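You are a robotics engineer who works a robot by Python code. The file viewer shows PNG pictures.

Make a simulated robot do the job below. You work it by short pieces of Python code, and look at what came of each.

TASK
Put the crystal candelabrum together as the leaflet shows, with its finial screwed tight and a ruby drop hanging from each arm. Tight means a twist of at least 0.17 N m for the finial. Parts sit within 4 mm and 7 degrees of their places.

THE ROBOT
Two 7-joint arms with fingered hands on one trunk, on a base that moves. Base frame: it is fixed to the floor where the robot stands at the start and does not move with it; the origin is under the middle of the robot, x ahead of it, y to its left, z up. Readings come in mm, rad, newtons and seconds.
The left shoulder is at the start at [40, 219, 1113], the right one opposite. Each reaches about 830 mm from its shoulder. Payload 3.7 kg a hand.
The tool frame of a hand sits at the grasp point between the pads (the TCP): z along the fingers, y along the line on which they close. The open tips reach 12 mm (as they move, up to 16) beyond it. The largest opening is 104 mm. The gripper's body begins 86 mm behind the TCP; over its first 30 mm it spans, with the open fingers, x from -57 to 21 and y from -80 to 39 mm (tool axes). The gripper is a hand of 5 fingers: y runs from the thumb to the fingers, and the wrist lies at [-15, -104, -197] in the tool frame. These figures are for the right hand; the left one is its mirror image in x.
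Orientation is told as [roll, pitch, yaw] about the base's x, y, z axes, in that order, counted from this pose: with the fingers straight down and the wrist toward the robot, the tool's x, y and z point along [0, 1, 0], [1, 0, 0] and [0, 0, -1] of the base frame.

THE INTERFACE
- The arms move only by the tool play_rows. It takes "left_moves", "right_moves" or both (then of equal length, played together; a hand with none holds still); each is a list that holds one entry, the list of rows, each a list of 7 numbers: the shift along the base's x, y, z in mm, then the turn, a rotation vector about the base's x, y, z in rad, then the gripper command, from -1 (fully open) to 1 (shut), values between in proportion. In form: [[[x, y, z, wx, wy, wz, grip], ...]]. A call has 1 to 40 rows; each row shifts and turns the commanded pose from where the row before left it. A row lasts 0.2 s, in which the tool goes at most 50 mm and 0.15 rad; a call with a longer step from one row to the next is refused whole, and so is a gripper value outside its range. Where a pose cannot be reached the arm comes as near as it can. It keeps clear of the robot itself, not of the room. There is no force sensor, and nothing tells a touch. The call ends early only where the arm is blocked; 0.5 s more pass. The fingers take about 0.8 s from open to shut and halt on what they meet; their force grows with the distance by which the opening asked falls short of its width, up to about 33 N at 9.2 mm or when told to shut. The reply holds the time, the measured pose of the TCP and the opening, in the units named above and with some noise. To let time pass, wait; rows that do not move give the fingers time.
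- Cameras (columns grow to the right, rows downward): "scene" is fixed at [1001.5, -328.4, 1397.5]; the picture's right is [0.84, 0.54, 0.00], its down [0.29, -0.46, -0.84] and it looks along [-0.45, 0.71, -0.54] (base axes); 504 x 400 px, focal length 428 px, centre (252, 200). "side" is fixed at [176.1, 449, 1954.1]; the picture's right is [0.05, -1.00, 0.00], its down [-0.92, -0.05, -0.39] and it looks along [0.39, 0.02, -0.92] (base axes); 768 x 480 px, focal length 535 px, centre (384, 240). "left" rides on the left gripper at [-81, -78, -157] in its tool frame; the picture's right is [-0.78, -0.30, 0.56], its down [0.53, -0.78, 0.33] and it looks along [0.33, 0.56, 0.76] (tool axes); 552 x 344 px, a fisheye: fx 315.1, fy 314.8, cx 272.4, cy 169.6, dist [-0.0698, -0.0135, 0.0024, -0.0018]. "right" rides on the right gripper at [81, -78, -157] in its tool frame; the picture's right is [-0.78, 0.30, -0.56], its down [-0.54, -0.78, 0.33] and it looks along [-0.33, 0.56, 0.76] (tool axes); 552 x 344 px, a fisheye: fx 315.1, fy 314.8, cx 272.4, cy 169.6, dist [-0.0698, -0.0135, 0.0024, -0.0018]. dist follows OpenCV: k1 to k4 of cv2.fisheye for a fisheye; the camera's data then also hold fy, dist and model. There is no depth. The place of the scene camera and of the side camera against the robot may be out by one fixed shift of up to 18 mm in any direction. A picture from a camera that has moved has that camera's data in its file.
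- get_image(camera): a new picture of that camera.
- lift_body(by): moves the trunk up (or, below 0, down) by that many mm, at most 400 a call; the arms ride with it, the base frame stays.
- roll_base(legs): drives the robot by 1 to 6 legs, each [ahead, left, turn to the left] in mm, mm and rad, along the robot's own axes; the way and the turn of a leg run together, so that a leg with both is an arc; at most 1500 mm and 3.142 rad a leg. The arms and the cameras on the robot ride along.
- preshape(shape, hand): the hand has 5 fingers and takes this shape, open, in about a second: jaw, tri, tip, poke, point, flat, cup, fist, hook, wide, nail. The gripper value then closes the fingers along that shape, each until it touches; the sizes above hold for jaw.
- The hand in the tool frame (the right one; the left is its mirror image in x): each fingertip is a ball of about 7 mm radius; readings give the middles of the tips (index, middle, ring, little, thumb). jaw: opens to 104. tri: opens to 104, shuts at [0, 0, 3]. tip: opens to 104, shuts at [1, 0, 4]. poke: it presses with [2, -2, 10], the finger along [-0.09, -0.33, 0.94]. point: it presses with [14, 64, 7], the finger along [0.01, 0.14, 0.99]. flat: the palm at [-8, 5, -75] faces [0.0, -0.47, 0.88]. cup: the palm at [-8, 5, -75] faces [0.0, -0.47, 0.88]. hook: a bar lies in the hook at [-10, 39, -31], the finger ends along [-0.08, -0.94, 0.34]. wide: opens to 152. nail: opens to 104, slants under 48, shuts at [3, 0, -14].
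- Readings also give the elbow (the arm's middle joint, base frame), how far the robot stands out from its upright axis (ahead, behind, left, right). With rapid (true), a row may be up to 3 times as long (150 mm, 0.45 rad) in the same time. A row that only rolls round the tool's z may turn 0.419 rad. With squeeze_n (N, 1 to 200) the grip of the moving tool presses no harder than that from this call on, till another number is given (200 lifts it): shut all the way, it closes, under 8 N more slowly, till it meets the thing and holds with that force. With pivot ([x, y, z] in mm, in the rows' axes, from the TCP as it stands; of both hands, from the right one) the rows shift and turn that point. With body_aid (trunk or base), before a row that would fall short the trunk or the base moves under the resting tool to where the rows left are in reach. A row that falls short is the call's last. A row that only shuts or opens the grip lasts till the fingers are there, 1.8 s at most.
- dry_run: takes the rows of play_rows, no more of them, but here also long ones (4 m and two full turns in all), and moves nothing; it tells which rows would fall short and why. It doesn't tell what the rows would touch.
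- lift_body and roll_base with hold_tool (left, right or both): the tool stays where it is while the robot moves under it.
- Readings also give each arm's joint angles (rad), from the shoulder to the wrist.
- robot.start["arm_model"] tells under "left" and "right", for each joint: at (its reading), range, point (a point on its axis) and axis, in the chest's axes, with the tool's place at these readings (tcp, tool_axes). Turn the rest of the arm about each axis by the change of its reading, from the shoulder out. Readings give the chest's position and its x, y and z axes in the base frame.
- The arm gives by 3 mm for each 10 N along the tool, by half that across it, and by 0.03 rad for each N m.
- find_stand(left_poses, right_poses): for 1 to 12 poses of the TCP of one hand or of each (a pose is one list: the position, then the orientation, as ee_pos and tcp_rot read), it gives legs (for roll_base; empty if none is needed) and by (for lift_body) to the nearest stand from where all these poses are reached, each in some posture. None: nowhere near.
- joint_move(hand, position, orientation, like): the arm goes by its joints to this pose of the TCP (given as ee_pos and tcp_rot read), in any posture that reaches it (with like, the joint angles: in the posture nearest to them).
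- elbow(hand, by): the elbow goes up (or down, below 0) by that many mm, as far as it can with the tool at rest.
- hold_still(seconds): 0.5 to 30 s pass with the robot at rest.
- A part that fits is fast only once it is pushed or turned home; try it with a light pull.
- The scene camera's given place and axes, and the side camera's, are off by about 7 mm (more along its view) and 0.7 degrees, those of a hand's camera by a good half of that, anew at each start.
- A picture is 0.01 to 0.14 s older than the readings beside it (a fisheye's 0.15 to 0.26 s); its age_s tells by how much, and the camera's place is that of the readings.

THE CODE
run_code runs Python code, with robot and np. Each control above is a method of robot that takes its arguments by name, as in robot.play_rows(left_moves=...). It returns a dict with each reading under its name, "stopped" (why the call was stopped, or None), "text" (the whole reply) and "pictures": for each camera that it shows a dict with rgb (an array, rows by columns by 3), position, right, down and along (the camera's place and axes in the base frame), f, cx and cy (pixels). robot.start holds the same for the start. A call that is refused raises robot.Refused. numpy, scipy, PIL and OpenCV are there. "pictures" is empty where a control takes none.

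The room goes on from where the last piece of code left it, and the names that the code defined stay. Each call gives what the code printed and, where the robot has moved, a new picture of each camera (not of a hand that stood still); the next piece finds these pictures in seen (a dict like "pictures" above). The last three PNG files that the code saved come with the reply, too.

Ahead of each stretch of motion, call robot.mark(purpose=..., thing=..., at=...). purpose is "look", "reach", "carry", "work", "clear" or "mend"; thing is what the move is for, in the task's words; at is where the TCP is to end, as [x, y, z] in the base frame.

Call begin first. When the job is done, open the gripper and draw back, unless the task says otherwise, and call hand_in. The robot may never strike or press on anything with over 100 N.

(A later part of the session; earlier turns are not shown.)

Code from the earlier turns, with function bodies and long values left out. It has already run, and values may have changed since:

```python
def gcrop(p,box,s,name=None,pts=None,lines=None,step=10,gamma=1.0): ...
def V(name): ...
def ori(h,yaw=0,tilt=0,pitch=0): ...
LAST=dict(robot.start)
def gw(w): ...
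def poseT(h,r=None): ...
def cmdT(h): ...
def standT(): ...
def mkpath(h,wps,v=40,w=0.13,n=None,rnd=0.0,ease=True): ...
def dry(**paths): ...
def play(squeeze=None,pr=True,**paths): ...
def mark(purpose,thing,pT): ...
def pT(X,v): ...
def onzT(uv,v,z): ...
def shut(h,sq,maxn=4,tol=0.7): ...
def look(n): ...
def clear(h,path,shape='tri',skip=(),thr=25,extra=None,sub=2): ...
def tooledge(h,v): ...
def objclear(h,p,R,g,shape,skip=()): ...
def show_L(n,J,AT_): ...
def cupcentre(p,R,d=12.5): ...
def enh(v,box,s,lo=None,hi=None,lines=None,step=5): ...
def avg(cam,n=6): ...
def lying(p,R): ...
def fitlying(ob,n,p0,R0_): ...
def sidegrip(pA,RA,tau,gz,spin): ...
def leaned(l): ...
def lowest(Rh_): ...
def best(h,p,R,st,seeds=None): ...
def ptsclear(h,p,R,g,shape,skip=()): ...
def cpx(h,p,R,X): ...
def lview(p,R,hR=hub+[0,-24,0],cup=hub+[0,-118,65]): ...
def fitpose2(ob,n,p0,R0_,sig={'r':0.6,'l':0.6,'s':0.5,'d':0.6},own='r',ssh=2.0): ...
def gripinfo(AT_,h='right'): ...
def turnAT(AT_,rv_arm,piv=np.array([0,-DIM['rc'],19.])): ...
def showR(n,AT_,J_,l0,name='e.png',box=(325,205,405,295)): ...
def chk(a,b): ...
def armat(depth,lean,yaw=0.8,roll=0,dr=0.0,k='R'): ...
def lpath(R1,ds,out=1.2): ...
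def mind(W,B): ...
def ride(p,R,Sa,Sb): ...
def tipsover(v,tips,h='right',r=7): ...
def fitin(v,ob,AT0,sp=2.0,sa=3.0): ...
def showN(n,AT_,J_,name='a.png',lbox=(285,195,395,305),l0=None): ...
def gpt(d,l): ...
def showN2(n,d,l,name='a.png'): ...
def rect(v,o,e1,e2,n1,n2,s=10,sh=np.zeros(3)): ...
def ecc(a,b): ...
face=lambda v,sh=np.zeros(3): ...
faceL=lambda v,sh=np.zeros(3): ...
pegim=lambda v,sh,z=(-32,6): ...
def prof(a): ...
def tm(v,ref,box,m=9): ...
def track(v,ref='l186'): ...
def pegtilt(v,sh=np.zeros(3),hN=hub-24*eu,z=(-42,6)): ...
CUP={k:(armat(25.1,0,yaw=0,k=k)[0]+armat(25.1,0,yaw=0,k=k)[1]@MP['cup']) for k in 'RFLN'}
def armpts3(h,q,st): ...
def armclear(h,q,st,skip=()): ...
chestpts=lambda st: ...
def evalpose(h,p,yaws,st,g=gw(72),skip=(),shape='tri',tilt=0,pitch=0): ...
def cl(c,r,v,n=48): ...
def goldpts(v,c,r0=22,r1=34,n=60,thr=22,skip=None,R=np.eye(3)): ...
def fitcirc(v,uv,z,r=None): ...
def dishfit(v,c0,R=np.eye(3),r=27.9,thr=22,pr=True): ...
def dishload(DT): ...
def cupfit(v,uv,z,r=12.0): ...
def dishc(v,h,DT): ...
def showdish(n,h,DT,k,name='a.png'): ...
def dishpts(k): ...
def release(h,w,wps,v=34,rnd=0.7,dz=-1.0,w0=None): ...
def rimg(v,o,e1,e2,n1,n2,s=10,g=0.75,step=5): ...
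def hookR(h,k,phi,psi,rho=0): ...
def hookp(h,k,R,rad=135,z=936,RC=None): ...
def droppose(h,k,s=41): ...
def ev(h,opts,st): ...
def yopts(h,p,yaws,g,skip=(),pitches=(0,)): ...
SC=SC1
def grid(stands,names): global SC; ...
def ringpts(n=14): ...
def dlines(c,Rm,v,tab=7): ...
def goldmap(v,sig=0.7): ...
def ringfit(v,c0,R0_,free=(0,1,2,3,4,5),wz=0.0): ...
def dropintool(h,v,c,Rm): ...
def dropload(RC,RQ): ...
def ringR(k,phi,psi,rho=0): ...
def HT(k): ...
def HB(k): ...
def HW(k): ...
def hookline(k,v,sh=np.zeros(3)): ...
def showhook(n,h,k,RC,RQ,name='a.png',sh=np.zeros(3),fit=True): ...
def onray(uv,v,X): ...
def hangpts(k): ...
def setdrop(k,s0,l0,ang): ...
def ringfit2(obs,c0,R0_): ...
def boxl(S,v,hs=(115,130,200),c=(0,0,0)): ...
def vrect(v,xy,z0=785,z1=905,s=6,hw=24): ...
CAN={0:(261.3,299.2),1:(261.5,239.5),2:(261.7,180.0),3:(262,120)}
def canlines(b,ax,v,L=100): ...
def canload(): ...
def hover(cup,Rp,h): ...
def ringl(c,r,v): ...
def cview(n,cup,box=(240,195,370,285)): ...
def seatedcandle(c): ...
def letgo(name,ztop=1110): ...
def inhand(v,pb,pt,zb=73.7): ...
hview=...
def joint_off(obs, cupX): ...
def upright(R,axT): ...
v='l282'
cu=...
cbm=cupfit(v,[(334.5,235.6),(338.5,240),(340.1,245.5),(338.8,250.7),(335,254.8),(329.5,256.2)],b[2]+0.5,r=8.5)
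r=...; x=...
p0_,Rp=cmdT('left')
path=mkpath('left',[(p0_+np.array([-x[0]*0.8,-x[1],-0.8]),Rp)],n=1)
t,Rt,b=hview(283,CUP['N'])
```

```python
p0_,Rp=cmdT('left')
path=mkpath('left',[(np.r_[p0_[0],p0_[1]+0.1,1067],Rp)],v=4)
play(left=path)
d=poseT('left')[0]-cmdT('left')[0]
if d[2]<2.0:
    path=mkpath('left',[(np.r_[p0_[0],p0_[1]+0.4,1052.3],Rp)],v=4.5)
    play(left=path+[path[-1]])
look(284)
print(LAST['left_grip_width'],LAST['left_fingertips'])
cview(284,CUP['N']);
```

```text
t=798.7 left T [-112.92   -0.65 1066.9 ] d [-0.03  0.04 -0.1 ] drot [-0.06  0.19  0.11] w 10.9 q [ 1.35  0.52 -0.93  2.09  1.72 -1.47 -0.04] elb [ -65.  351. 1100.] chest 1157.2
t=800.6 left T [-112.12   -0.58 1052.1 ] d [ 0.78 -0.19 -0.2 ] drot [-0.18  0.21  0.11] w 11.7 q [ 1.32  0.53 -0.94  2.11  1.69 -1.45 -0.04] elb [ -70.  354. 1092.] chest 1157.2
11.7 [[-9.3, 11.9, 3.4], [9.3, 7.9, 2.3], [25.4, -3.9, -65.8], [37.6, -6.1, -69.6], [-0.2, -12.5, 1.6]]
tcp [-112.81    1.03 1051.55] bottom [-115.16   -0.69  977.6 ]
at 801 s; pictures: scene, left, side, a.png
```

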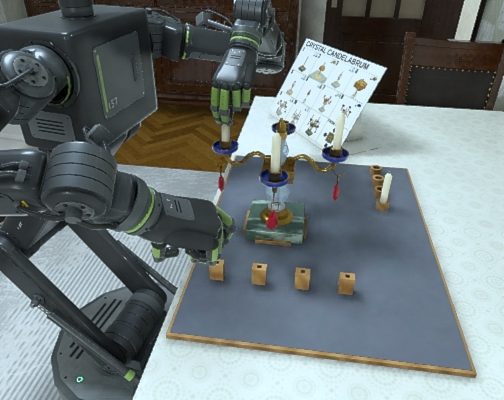

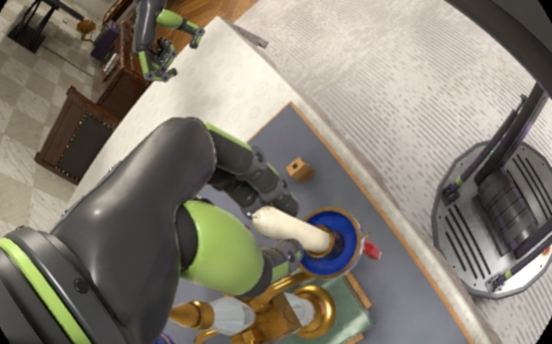

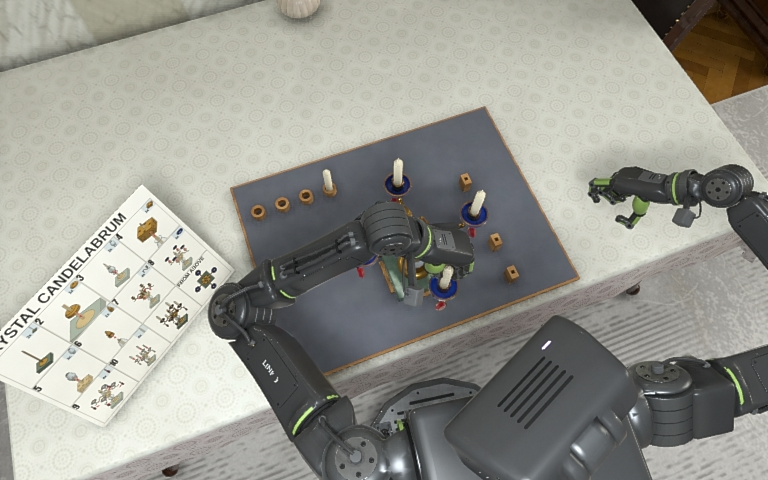

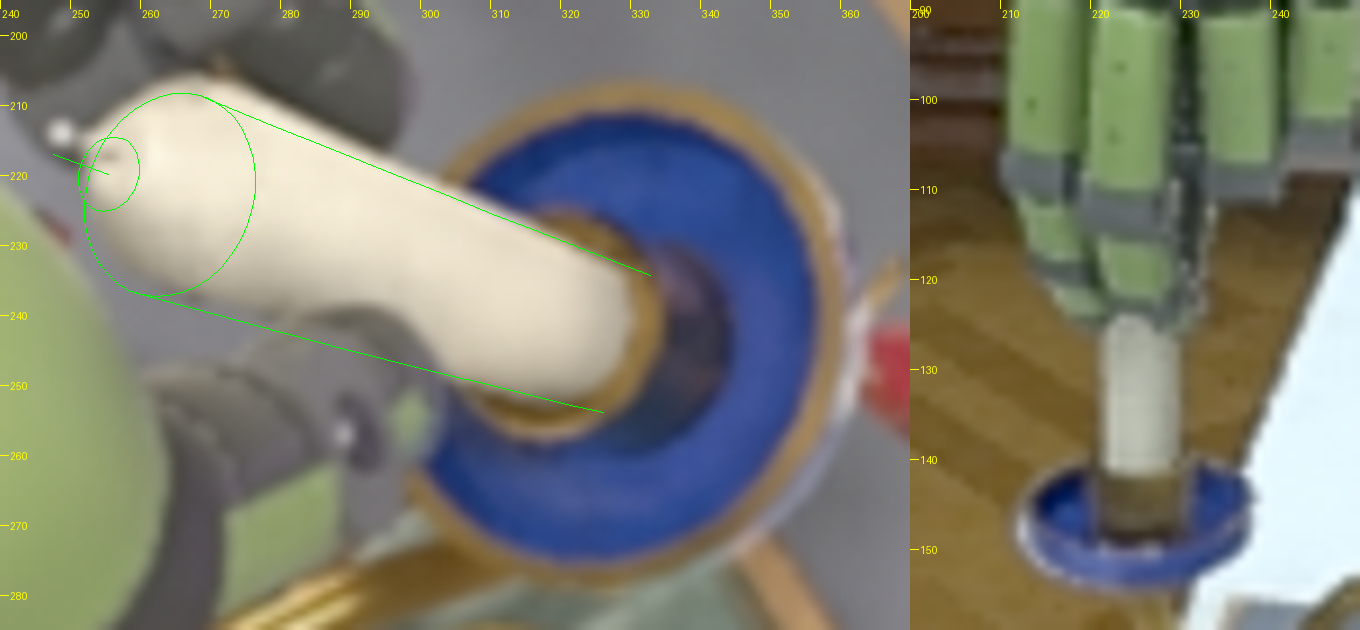

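```python
SC['candleN']=seatedcandle(CUP['N'])
letgo('third candle',1112)
Rd=ori('left',-35); c=np.array(CAN[3])+[0.3,0.5]
off=Rd@np.array([-0.9,1.3,0])
pK=np.array([c[0]-off[0],c[1]-off[1],918]); g=gw(42)
path=mkpath('left',[((-70,75,1122),ori('left',-90),g),((60,140,1110),ori('left',-65),g),((225,140,1030),ori('left',-42),g),((pK[0],pK[1],960),Rd,g),(pK,Rd,g)],v=42,rnd=0.7)
clear('left',path,thr=50)
txt=dry(left=path); print(txt[:40])
st=standT(); q=np.array(LAST['left_joint angles']); ok='every row' in txt
for p_,R_,g_ in path[::3]+[path[-1],(np.r_[pK[:2],864],Rd,g)]:
    s_,q=best('left',p_,R_,st,seeds=[q])[0]
    ac=armclear('left',q,st); print(p_.round(),s_,ac,objclear('left',p_,R_,g_,'tri',skip=('candle3',)))
    ok&=ac[0][0]>25
print(ok)
```

```text
t=802.9 left T [-111.13   -0.81 1112.1 ] d [ 1.77 -0.42  0.1 ] drot [-0.18  0.21  0.11] w 40.4 q [ 1.45  0.48 -0.88  2.02  1.8  -1.53 -0.  ] elb [ -60.  339. 1128.] chest 1157.2
left 15 rows; close: {'candleN': (17.0, 'index', 2), 'candle3': (24.2, 'thumb', 15)}
every row is in reach
left fingertips at
[-108.    9. 1113.] 0.5 ((152, 'candleN'), [-70.0, 367.0, 1166.0]) (21.0, 'index', 'candleN')
[ -36.   91. 1119.] 0.56 ((215, 'candleN'), [-110.0, 439.0, 1168.0]) (79.6, 'middle', 'finial')
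[  74.  138. 1101.] 0.59 ((222, 'armL'), [-115.0, 446.0, 1160.0]) (101.2, 'index', 'candleF')
[ 186.  140. 1048.] 0.7 ((188, 'candleF'), [-86.0, 401.0, 1139.0]) (115.8, 'index', 'dishF')
[257. 125. 958.] 0.86 ((145, 'dishL'), [-67.0, 347.0, 1098.0]) (86.1, 'cam', 'candleF')
[262. 122. 918.] 0.88 ((116, 'dishL'), [-69.0, 336.0, 1072.0]) (76.1, 'cam', 'candleF')
[262. 122. 864.] 0.85 ((91, 'dishL'), [-76.0, 329.0, 1044.0]) (62.7, 'cam', 'dishF')
True
at 803 s; pictures: scene, left, side
```

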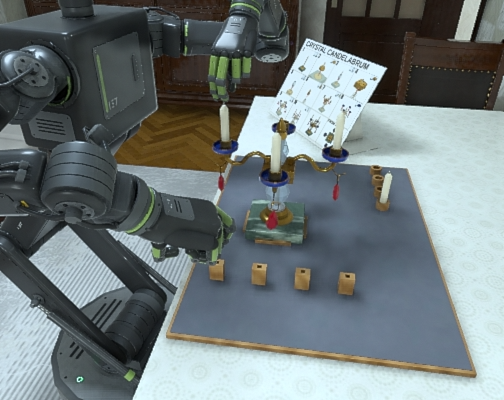

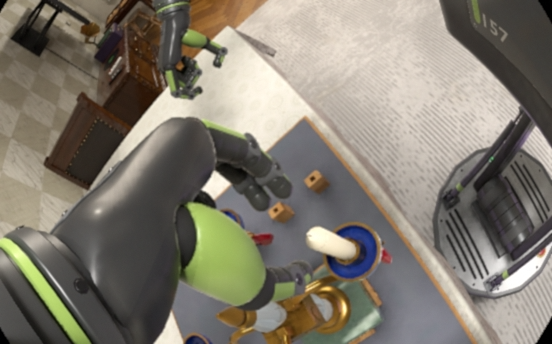

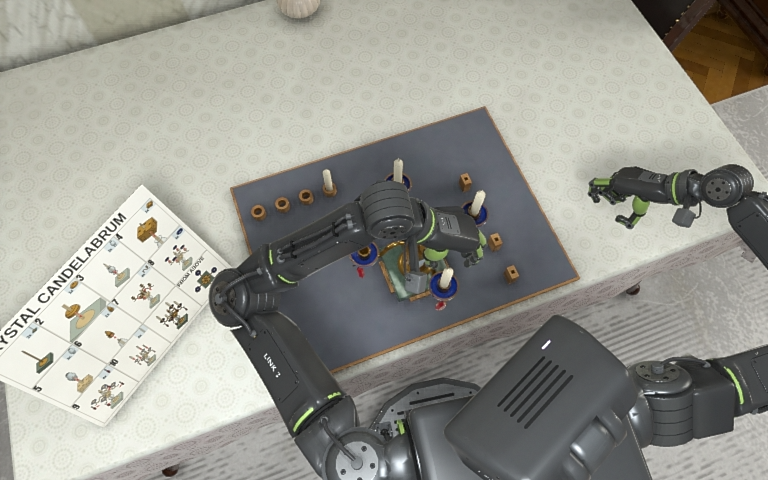

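```python
mark('reach','fourth candle',pK)
play(left=path+[path[-1]])
look(285)
v='l285'; print(pT(np.array([CAN[3][0],CAN[3][1],889.5]),v))
t,Rt=tooledge('left',v); print(t)
gcrop(V(v),(260,190,380,290),8,'a.png',lines=canlines(np.array([CAN[3][0],CAN[3][1],789.5]),[0,0,1],v),gamma=0.8,step=5);
```

```text
t=806.5 left T [260.89 123.51 917.9 ] d [-0.86  1.52 -0.1 ] drot [-0.25  0.04 -0.03] w 40.6 q [ 1.23  0.49 -1.    1.03  1.13 -1.09 -0.04] elb [ -73.  344. 1067.] chest 1162.9
[302.08 230.08]
[259.7  124.56 915.48]
at 806 s; pictures: scene, left, side, a.png
```

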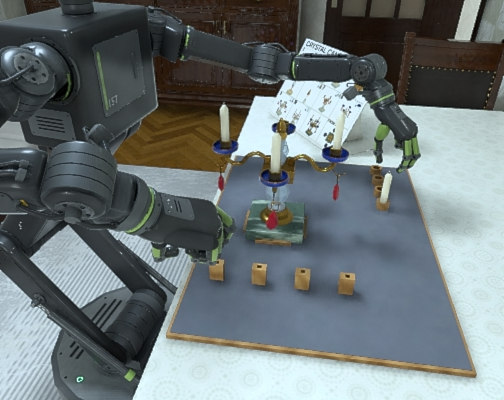

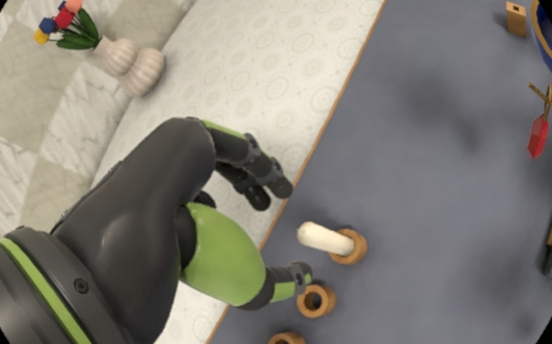

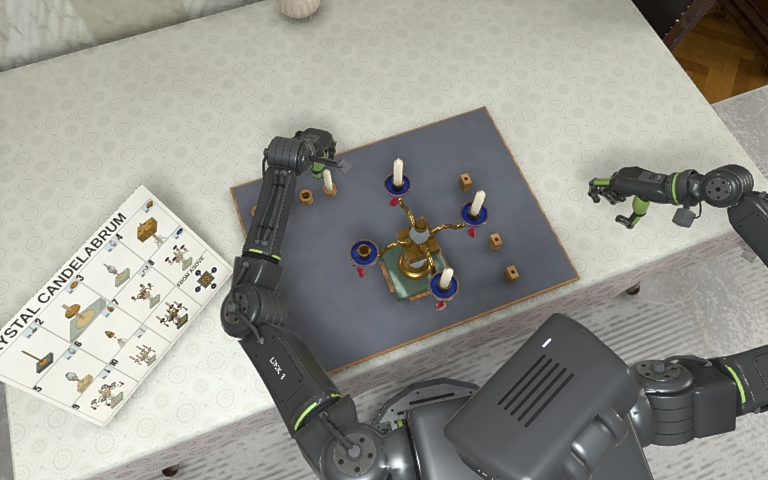

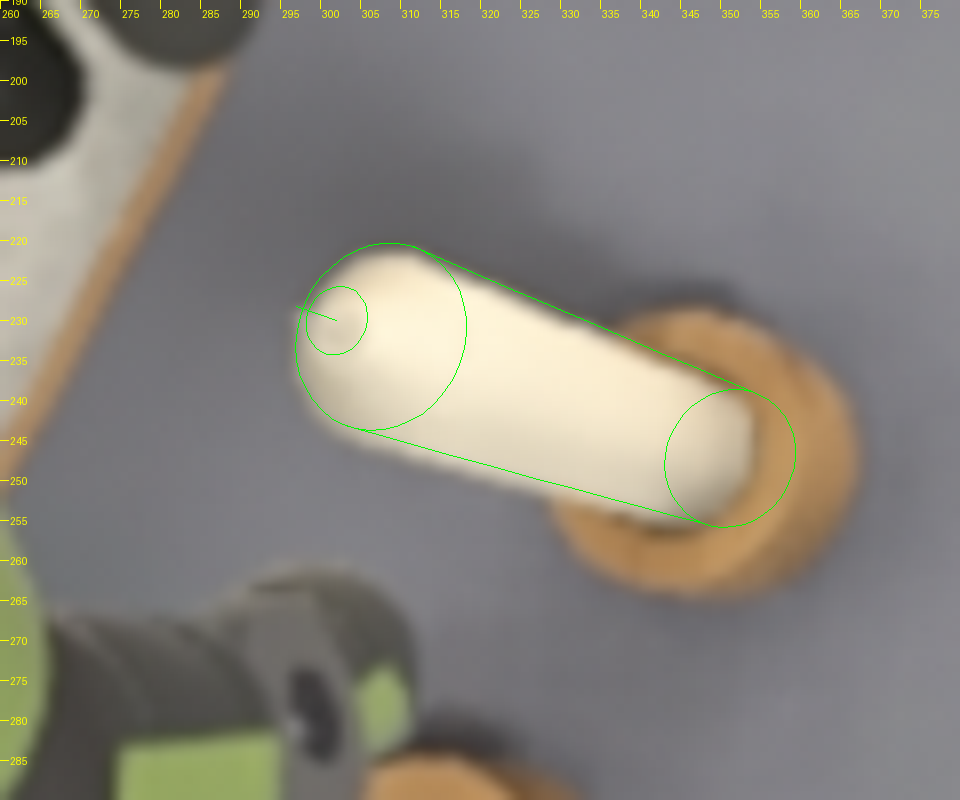

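```python
X=Rt.T@(onzT((302.0,231.2),v,t[2]-27.8)-t); print(X)
p0_,Rd=cmdT('left')
dv=Rd@np.array([X[0]+0.7,X[1]-1.0,0]); print(dv)
pG=np.r_[(p0_+dv)[:2],864]; print(pG,p0_)
path=mkpath('left',[(pG,Rd)],v=20)
clear('left',path,thr=30)
mark('reach','fourth candle',pG)
play(left=path+[path[-1]])
look(286)
v='l286'; t,Rt=tooledge('left',v); cb=np.array([-0.4,1.3,73.7]); b=t+Rt@cb
gcrop(V(v),(230,180,360,290),7,'a.png',lines=canlines(b,-Rt[:,2],v),gamma=0.8,step=5);
```

```text
[-1.2   4.54 27.81]
[ 2.61 -2.45  0.  ]
[264.36 119.54 864.  ] [261.75 121.98 918.  ]
left 5 rows; close: {'candle3': (9.0, 'thumb', 5)}
t=807.7 left T [263.93 122.22 863.1 ] d [-0.43  2.69 -0.9 ] drot [-0.22  0.08 -0.03] w 40.6 q [ 1.17  0.46 -1.04  0.95  1.14 -0.97 -0.08] elb [ -76.  332. 1050.] chest 1162.1
at 808 s; pictures: scene, left, side, a.png
```

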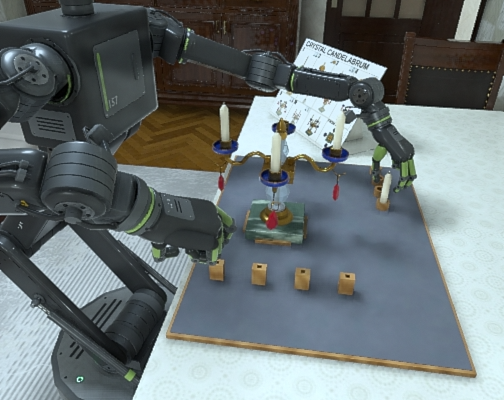

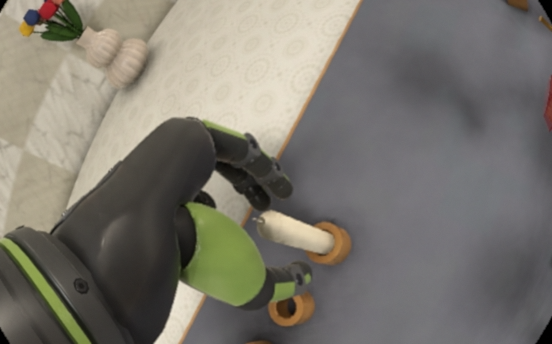

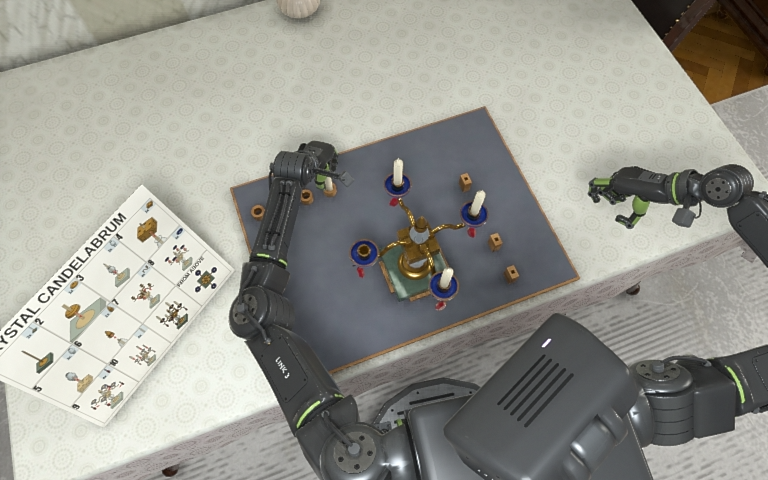

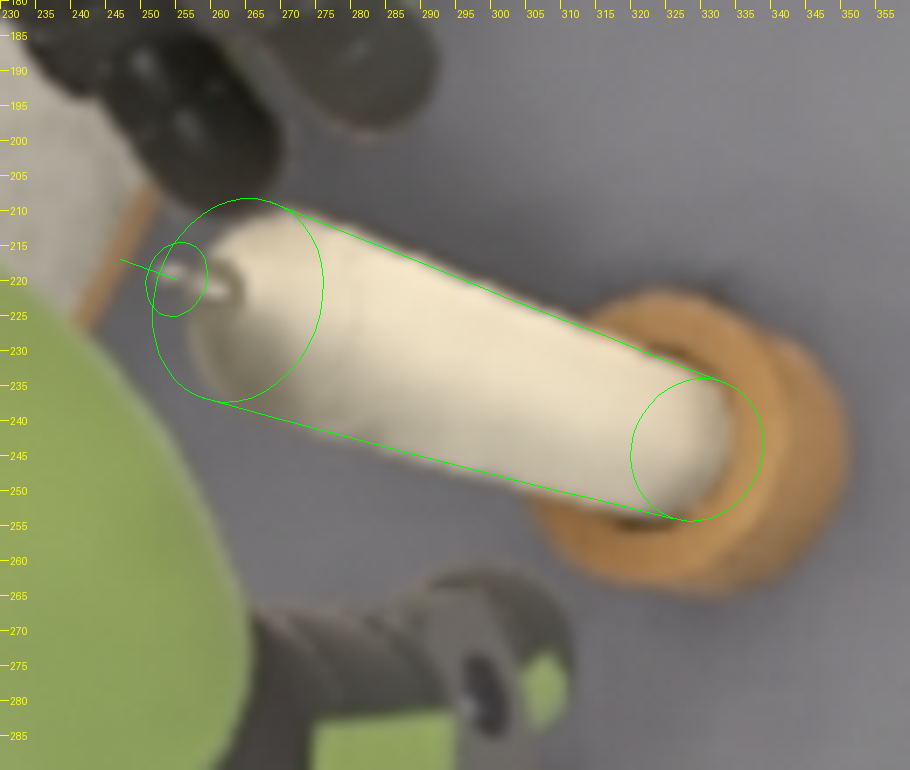

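```python
X=Rt.T@(onzT((260.8,221.7),v,t[2]+26.3)-t); print(X)
p0_,Rd=cmdT('left')
dv=Rd@np.array([np.clip((X[0]+0.4)*0.85,-2.5,2.5),np.clip((X[1]-1.0)*0.7,-2,2),0]); print(dv)
play(left=[(p0_+dv,Rd,gw(32))],pr=False)
shut('left',7)
w=LAST['left_grip_width']
if 6.5<w<12.5:
    SC.pop('candle3',None)
    p0_,Rd=cmdT('left')
    Rp=ori('left',-75); pH=hover(CUP['L'],Rp,7)
    mark('carry','fourth candle',pH)
    path=mkpath('left',[(p0_+[0,0,40],Rd)],v=14)
    play(left=path+[path[-1]])
    look(287)
    print(LAST['left_grip_width'],LAST['left_fingertips'])
    v='l287'; t,Rt=tooledge('left',v); b=t+Rt@cb
    gcrop(V(v),(230,180,360,290),7,'a.png',lines=canlines(b,-Rt[:,2],v),gamma=0.8,step=5);
```

```text
[ -3.4   -1.49 -26.29]
[-2.86 -1.05  0.  ]
widths [9.2, 9.8] [[-8.5, 10.8, 4.0], [8.6, 10.0, 3.7], [24.6, -5.4, -65.2], [36.6, -4.9, -70.6], [0.3, -13.8, 2.9]]
t=811.0 left T [261.2  121.05 863.8 ] d [-0.3   2.57 -0.2 ] drot [-0.22  0.08 -0.03] w 9.8 q [ 1.17  0.46 -1.04  0.96  1.13 -0.98 -0.07] elb [ -76.  335. 1048.] chest 1162.1
t=812.6 left T [260.97 119.84 903.6 ] d [-0.53  1.35 -0.4 ] drot [-0.25  0.04 -0.03] w 9.8 q [ 1.22  0.48 -1.03  1.01  1.13 -1.06 -0.04] elb [ -71.  337. 1063.] chest 1162.1
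9.8 [[-8.5, 10.8, 4.0], [8.6, 10.0, 3.7], [24.5, -4.0, -65.0], [36.6, -4.9, -70.6], [0.3, -13.8, 2.9]]
at 813 s; pictures: scene, left, side, a.png
```

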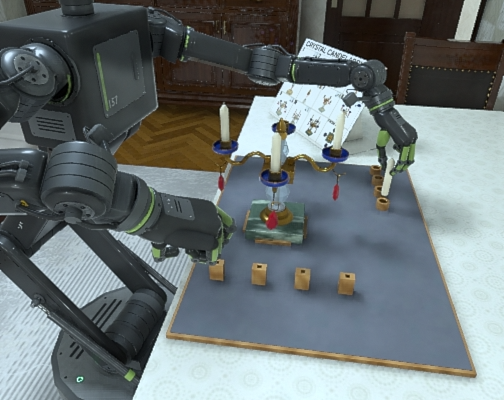

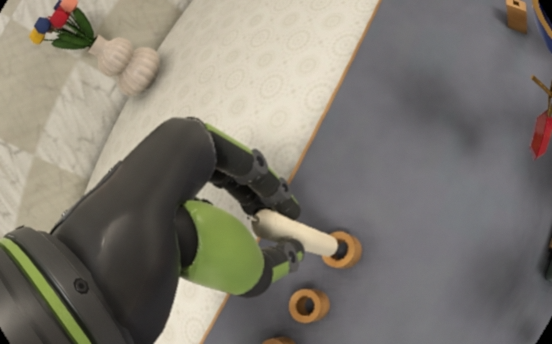

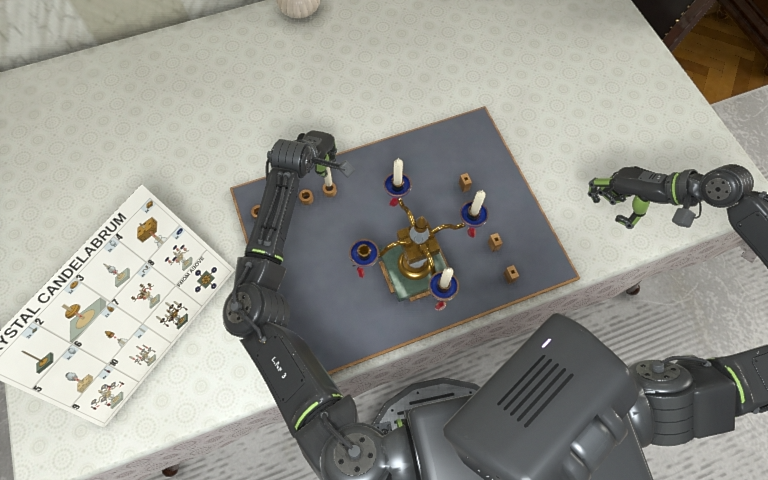

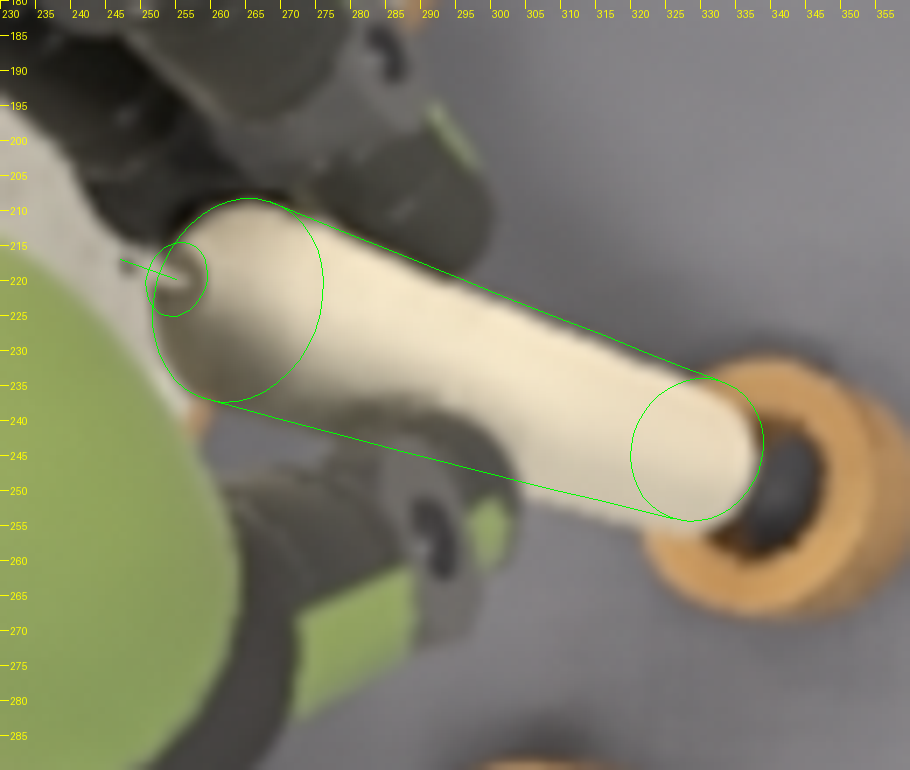

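```python
bb,tp=inhand(v,(328.5,246.0),(255.2,220.0),zb=73.7); print(bb,tp)
cb=bb.copy(); axT=(tp-bb)/np.linalg.norm(tp-bb)
Rp=upright(ori('left',-70),axT); pH=hover(CUP['L'],Rp,6)+np.array([0.3,0.0,0])
p0_,Rd=cmdT('left')
path=mkpath('left',[((p0_[0]-5,p0_[1]+5,985),Rd),((170,150,1085),ori('left',-48)),((pH[0]+40,pH[1]+10,1112),ori('left',-66)),((pH[0],pH[1],1104),Rp),(pH,Rp)],v=38,rnd=0.7)
clear('left',path,extra=canload(),thr=70)
print([objclear('left',hover(CUP['L'],Rp,-24),Rp,g_,'tri') for g_ in (gw(17),gw(42))])
txt=dry(left=path); print(txt[:40])
st=standT(); q=np.array(LAST['left_joint angles']); ok='every row' in txt
for p_,R_,g_ in path[::3]+[path[-1],(hover(CUP['L'],Rp,-24),Rp,1)]:
    s_,q=best('left',p_,R_,st,seeds=[q])[0]
    ac=armclear('left',q,st); oc=objclear('left',p_,R_,g_,'tri'); print(p_.round(),s_,ac,oc)
    ok&=ac[0][0]>25 and oc[0]>20
if ok:
    mark('carry','fourth candle',pH)
    play(left=path+[path[-1]])
    look(288)
    print(LAST['left_grip_width'],LAST['left_fingertips'])
    t,Rt,b=hview(288,CUP['L'])
```

```text
[ 0.94  0.37 73.7 ] [ -0.38   1.24 -26.3 ]
left 13 rows; close: {'mat': (45.5, 'load', 1), 'armL': (7.0, 'load', 13), 'dishL': (27.3, 'load', 13)}
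[(39.0, 'middle', 'armL'), (42.2, 'middle', 'armL')]
every row is in reach
left fingertips at
[261. 119. 913.] 0.87 ((114, 'dishL'), [-68.0, 335.0, 1069.0]) (73.1, 'cam', 'candleF')
[ 236.  130. 1008.] 0.73 ((162, 'candleF'), [-67.0, 361.0, 1111.0]) (115.3, 'cam', 'candleF')
[ 159.  146. 1083.] 0.6 ((210, 'candleF'), [-88.0, 412.0, 1146.0]) (116.7, 'index', 'candleF')
[  53.  131. 1107.] 0.57 ((222, 'armL'), [-112.0, 448.0, 1159.0]) (99.2, 'index', 'armL')
[   2.  119. 1083.] 0.52 ((197, 'armL'), [-127.0, 465.0, 1152.0]) (68.3, 'middle', 'armL')
[   2.  119. 1083.] 0.52 ((194, 'armL'), [-127.0, 465.0, 1152.0]) (68.3, 'middle', 'armL')
[   1.  119. 1053.] 0.48 ((166, 'armL'), [-134.0, 472.0, 1138.0]) (38.3, 'middle', 'armL')
t=815.5 left T [   0.34  120.38 1082.5 ] d [-1.24  1.22 -0.28] drot [-0.13 -0.07  0.13] w 9.8 q [ 1.29  0.87 -0.79  2.    1.64 -1.5   0.02] elb [-119.  448. 1106.] chest 1163.6
9.8 [[-8.5, 10.8, 4.0], [8.6, 10.0, 3.7], [24.5, -4.0, -65.0], [36.6, -4.9, -70.6], [0.3, -13.8, 2.9]]
tcp [  -0.8   121.45 1081.43] bottom [  -0.26  120.33 1007.74]
at 815 s; pictures: scene, left, side, a.png, b.png
```

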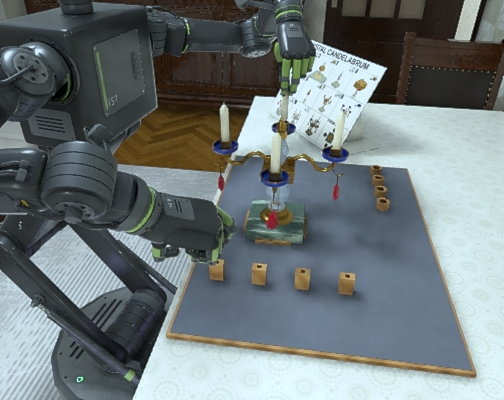

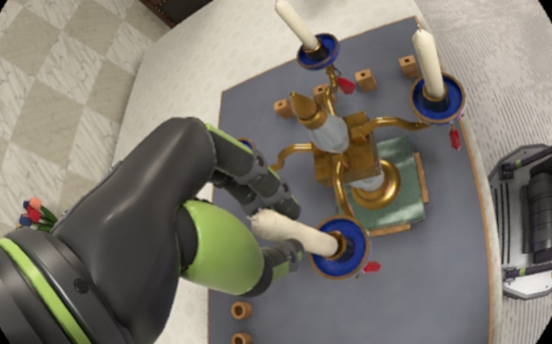

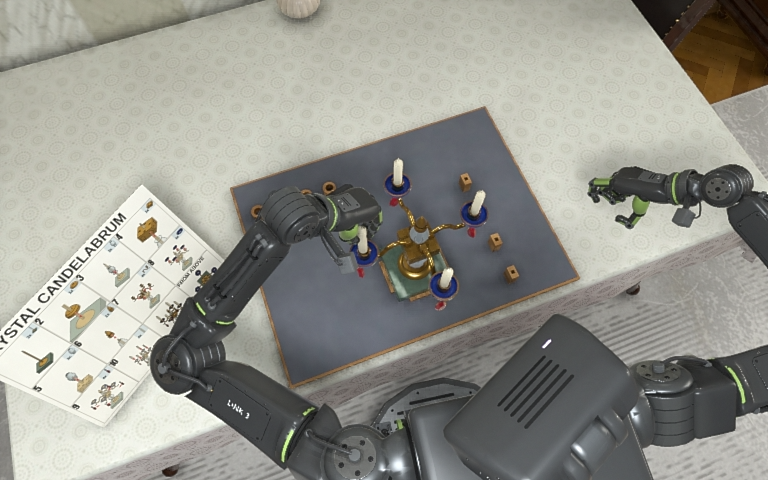

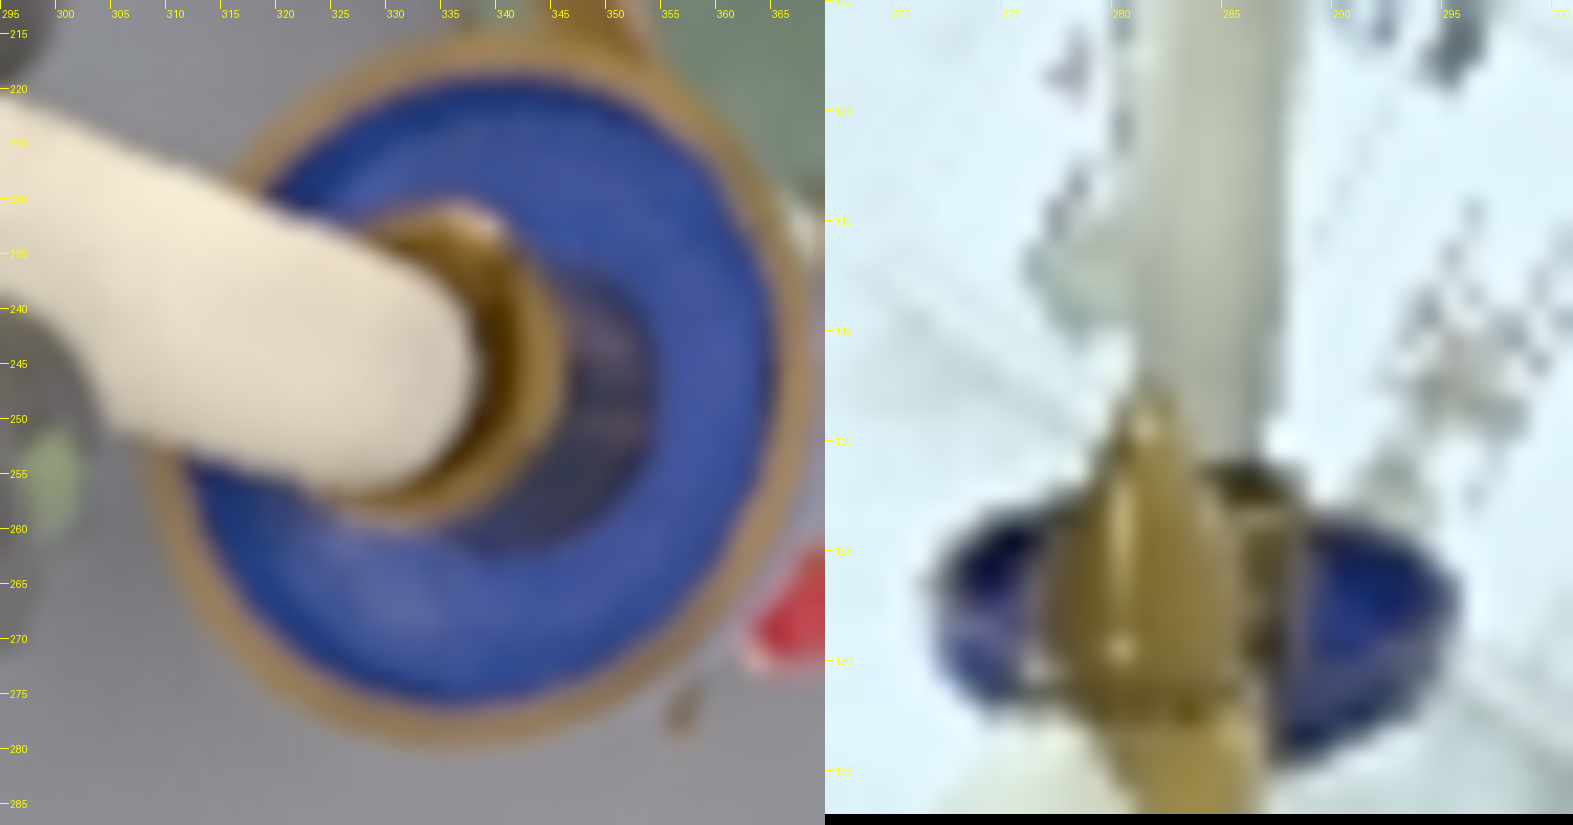

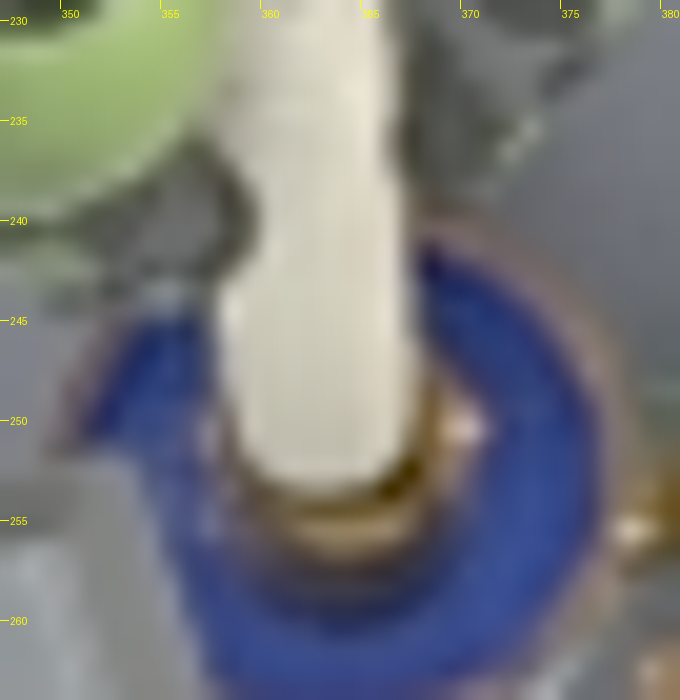

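```python
v='l288'
cu=cupfit(v,[(329,231.3),(335,230),(340.5,232),(345,238.5),(346.7,245),(345.2,252),(340.5,257.5),(333,260.3),(327,259.8),(322,257)],1002,r=12.4)
cbm=cupfit(v,[(332,236),(336.3,240),(338.1,245.5),(336.8,251),(333,255),(328,256.5)],b[2]+0.5,r=8.5)
print(cu-cbm)
x,r=joint_off([(v,pT(cu,v),pT(cbm,v),1.5),('s288',(284.0,121.9),(283.9,119.3),0.6),('d288',(364.1,250.8),(363.2,248.9),1)],CUP['L']); print(x,r)
p0_,Rp=cmdT('left')
path=mkpath('left',[(p0_+np.array([-x[0],-x[1],-3]),Rp)],n=2)
play(left=path+[path[-1]])
look(289)
t,Rt,b=hview(289,CUP['L'])
```

```text
cup [ -1.69 119.49] res 0.34
cup [ -0.49 120.67] res 0.09
[-1.19 -1.18 -6.24]
[1.04 1.23 6.46] [-0.04 -0.04  0.44 -0.1   0.01  0.37]
t=816.2 left T [  -1.29  119.7  1078.8 ] d [-1.83  1.77 -0.98] drot [-0.17  0.04  0.13] w 9.8 q [ 1.28  0.87 -0.79  2.01  1.63 -1.49  0.03] elb [-119.  451. 1104.] chest 1163.6
tcp [  -0.64  119.18 1078.19] bottom [  -0.18  118.1  1004.49]
at 816 s; pictures: scene, left, side, a.png, b.png
```

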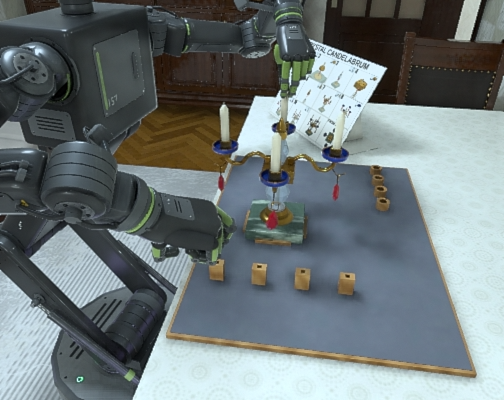

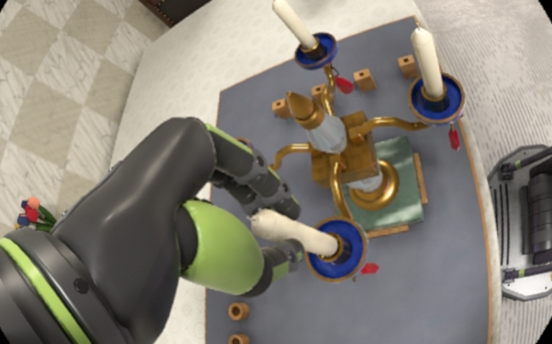

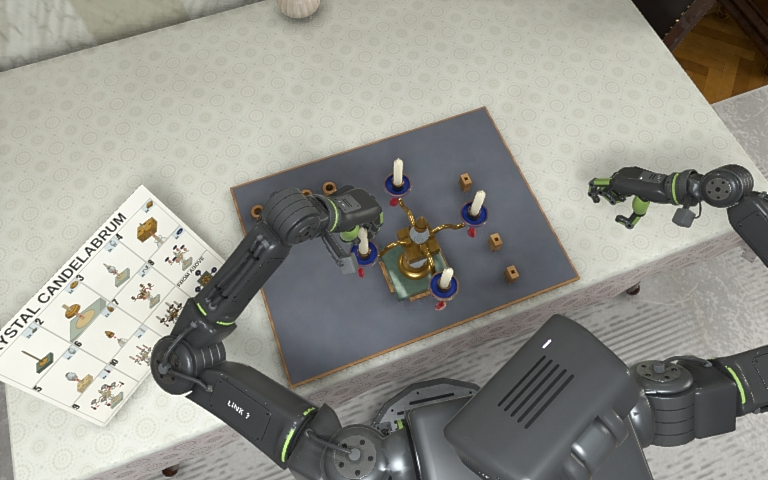

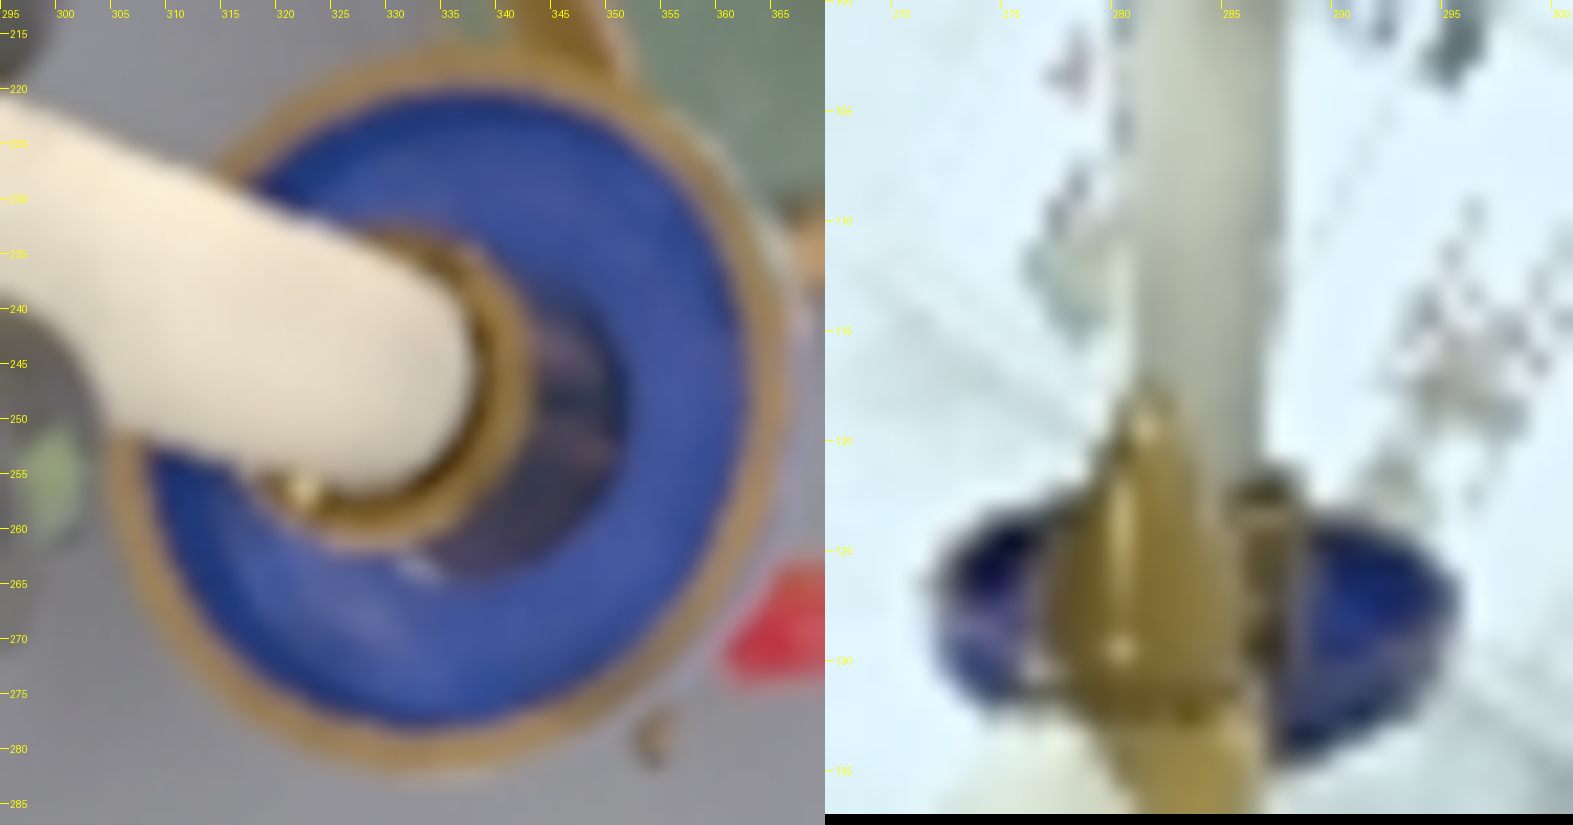

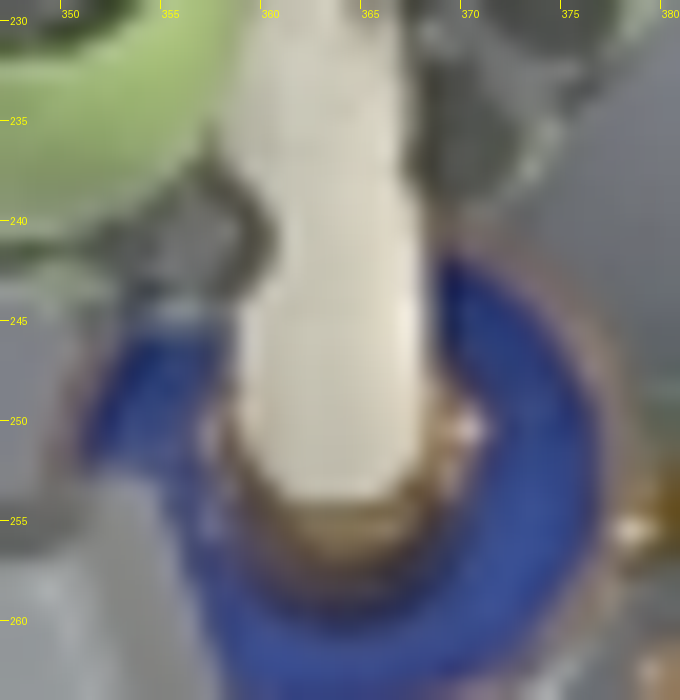

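```python
p0_,Rp=cmdT('left')
path=mkpath('left',[(np.r_[p0_[0],p0_[1]+0.1,1067],Rp)],v=4)
play(left=path)
d=poseT('left')[0]-cmdT('left')[0]
if d[2]<2.0:
    path=mkpath('left',[(np.r_[p0_[0],p0_[1]+0.1,1052.0],Rp)],v=4.5)
    play(left=path+[path[-1]])
look(290)
print(LAST['left_grip_width'],LAST['left_fingertips'])
cview(290,CUP['L']);
```

```text
t=817.7 left T [   0.72  118.56 1067.1 ] d [0.18 0.53 0.1 ] drot [-0.17  0.04  0.13] w 10.5 q [ 1.25  0.88 -0.8   2.02  1.61 -1.47  0.02] elb [-124.  455. 1101.] chest 1163.6
t=819.2 left T [   1.31  119.61 1052.7 ] d [0.77 1.58 0.7 ] drot [-0.33 -0.02  0.19] w 9.8 q [ 1.25  0.91 -0.84  2.03  1.61 -1.42  0.01] elb [-128.  460. 1098.] chest 1158.0
9.8 [[-8.5, 10.8, 4.0], [8.6, 10.0, 3.7], [24.5, -4.0, -65.0], [36.6, -4.9, -70.6], [-0.4, -13.7, 2.4]]
tcp [   0.14  119.39 1052.19] bottom [  0.75 118.19 978.49]
at 819 s; pictures: scene, left, side, a.png
```

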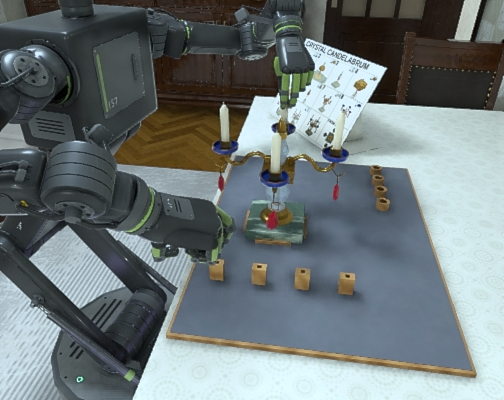

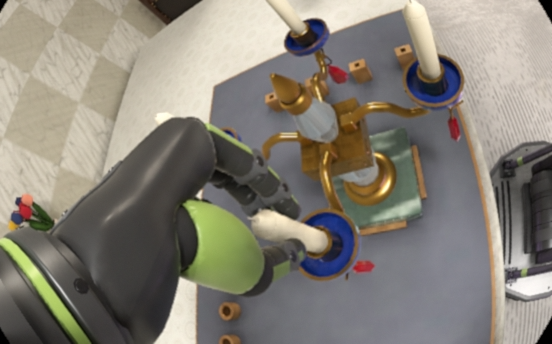

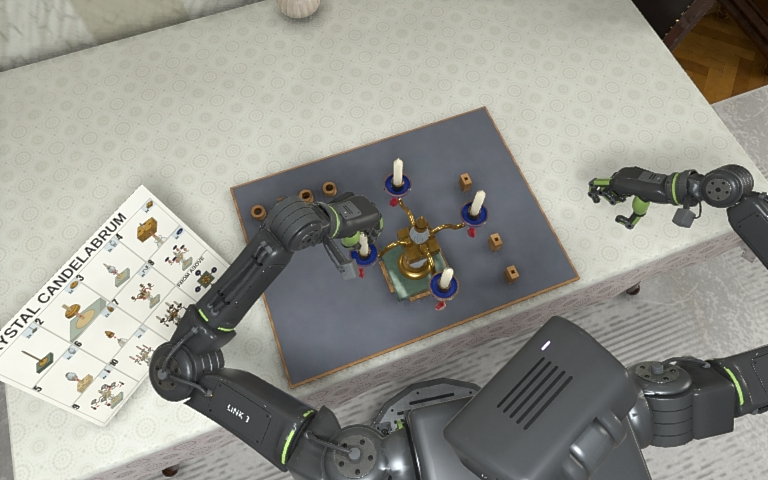

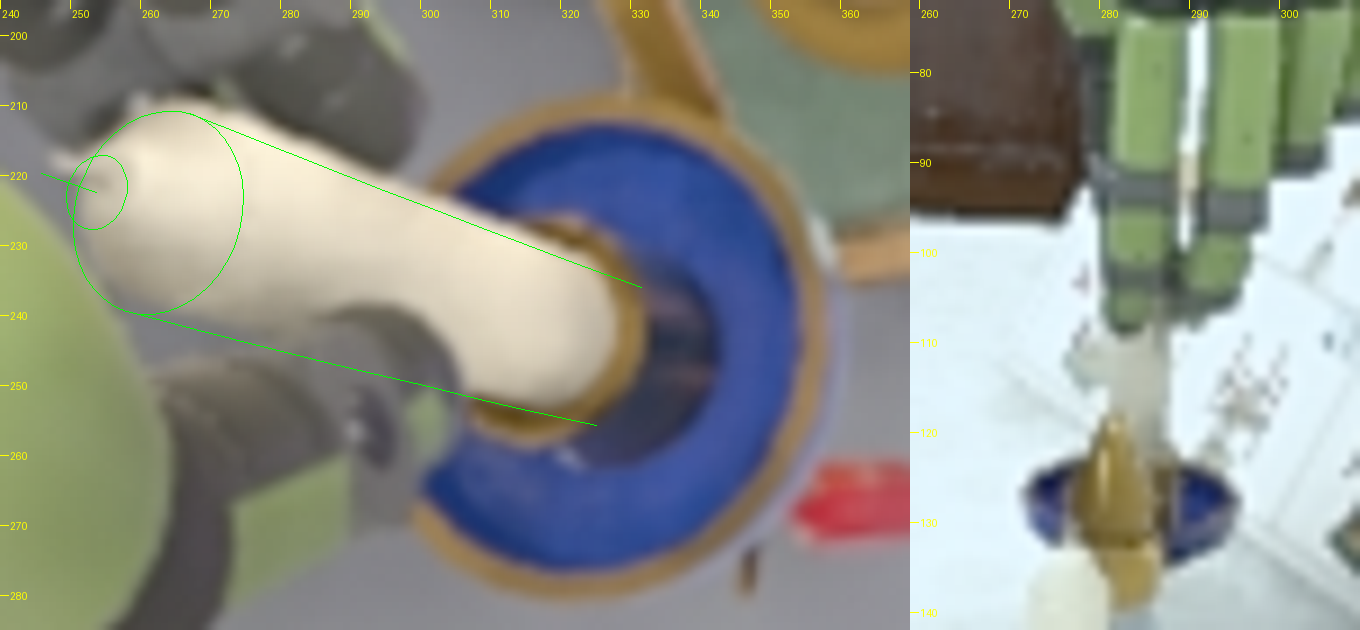

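```python
SC['candleL']=seatedcandle(CUP['L'])
p0_,Rp=cmdT('left'); g=gw(44)
pE=np.array([10,280,1140]); Re=ori('left',-55)
path=release('left',44,[((p0_[0],p0_[1],1122),Rp,g),(pE,Re,g)],v=36,rnd=0.5,dz=2.0,w0=20)
clear('left',path[2:],thr=70)
txt=dry(left=path); print(txt[:40])
st=standT(); q=np.array(LAST['left_joint angles']); ok='every row' in txt
for p_,R_,g_ in path[2:]:
    s_,q=best('left',p_,R_,st,seeds=[q])[0]
    ac=armclear('left',q,st); oc=objclear('left',p_,R_,g_,'tri'); print(p_.round(),s_,ac,oc)
    ok&=ac[0][0]>25 and oc[0]>7
print(ok)
if ok:
    mark('clear','fourth candle',pE)
    play(left=path+[path[-1]])
    look(291)
```

```text
left 9 rows; close: {'armL': (45.9, 'middle', 1), 'dishL': (56.0, 'middle', 1), 'candleL': (13.6, 'thumb', 1)}
every row is in reach
left fingertips at
[   1.  118. 1060.] 0.5 ((99, 'candleL'), [-128.0, 462.0, 1127.0]) (13.8, 'thumb', 'candleL')
[   1.  118. 1085.] 0.53 ((122, 'candleL'), [-126.0, 462.0, 1148.0]) (14.8, 'thumb', 'candleL')
[   1.  124. 1114.] 0.57 ((149, 'candleL'), [-126.0, 462.0, 1164.0]) (25.1, 'index', 'candleL')
[   2.  148. 1125.] 0.56 ((172, 'candleL'), [-140.0, 476.0, 1169.0]) (26.4, 'index', 'candleL')
[   4.  181. 1129.] 0.54 ((189, 'candleL'), [-159.0, 493.0, 1169.0]) (42.2, 'index', 'candleL')
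[   6.  214. 1133.] 0.52 ((213, 'candleL'), [-179.0, 509.0, 1168.0]) (69.7, 'index', 'candleL')
[   8.  247. 1136.] 0.49 ((237, 'candleL'), [-198.0, 521.0, 1167.0]) (100.5, 'index', 'candleL')
[  10.  272. 1139.] 0.47 ((256, 'candleL'), [-211.0, 529.0, 1166.0]) (124.1, 'index', 'candleL')
[  10.  280. 1140.] 0.46 ((263, 'candleL'), [-217.0, 532.0, 1165.0]) (132.2, 'index', 'candleL')
True
t=823.8 left T [  11.12  279.88 1140.2 ] d [ 1.12 -0.12  0.2 ] drot [ 0.25  0.24 -0.08] w 43.5 q [ 1.33  1.24 -0.64  1.89  1.81 -1.62 -0.1 ] elb [-204.  528. 1143.] chest 1163.1
at 824 s; pictures: scene, right, left, side
```

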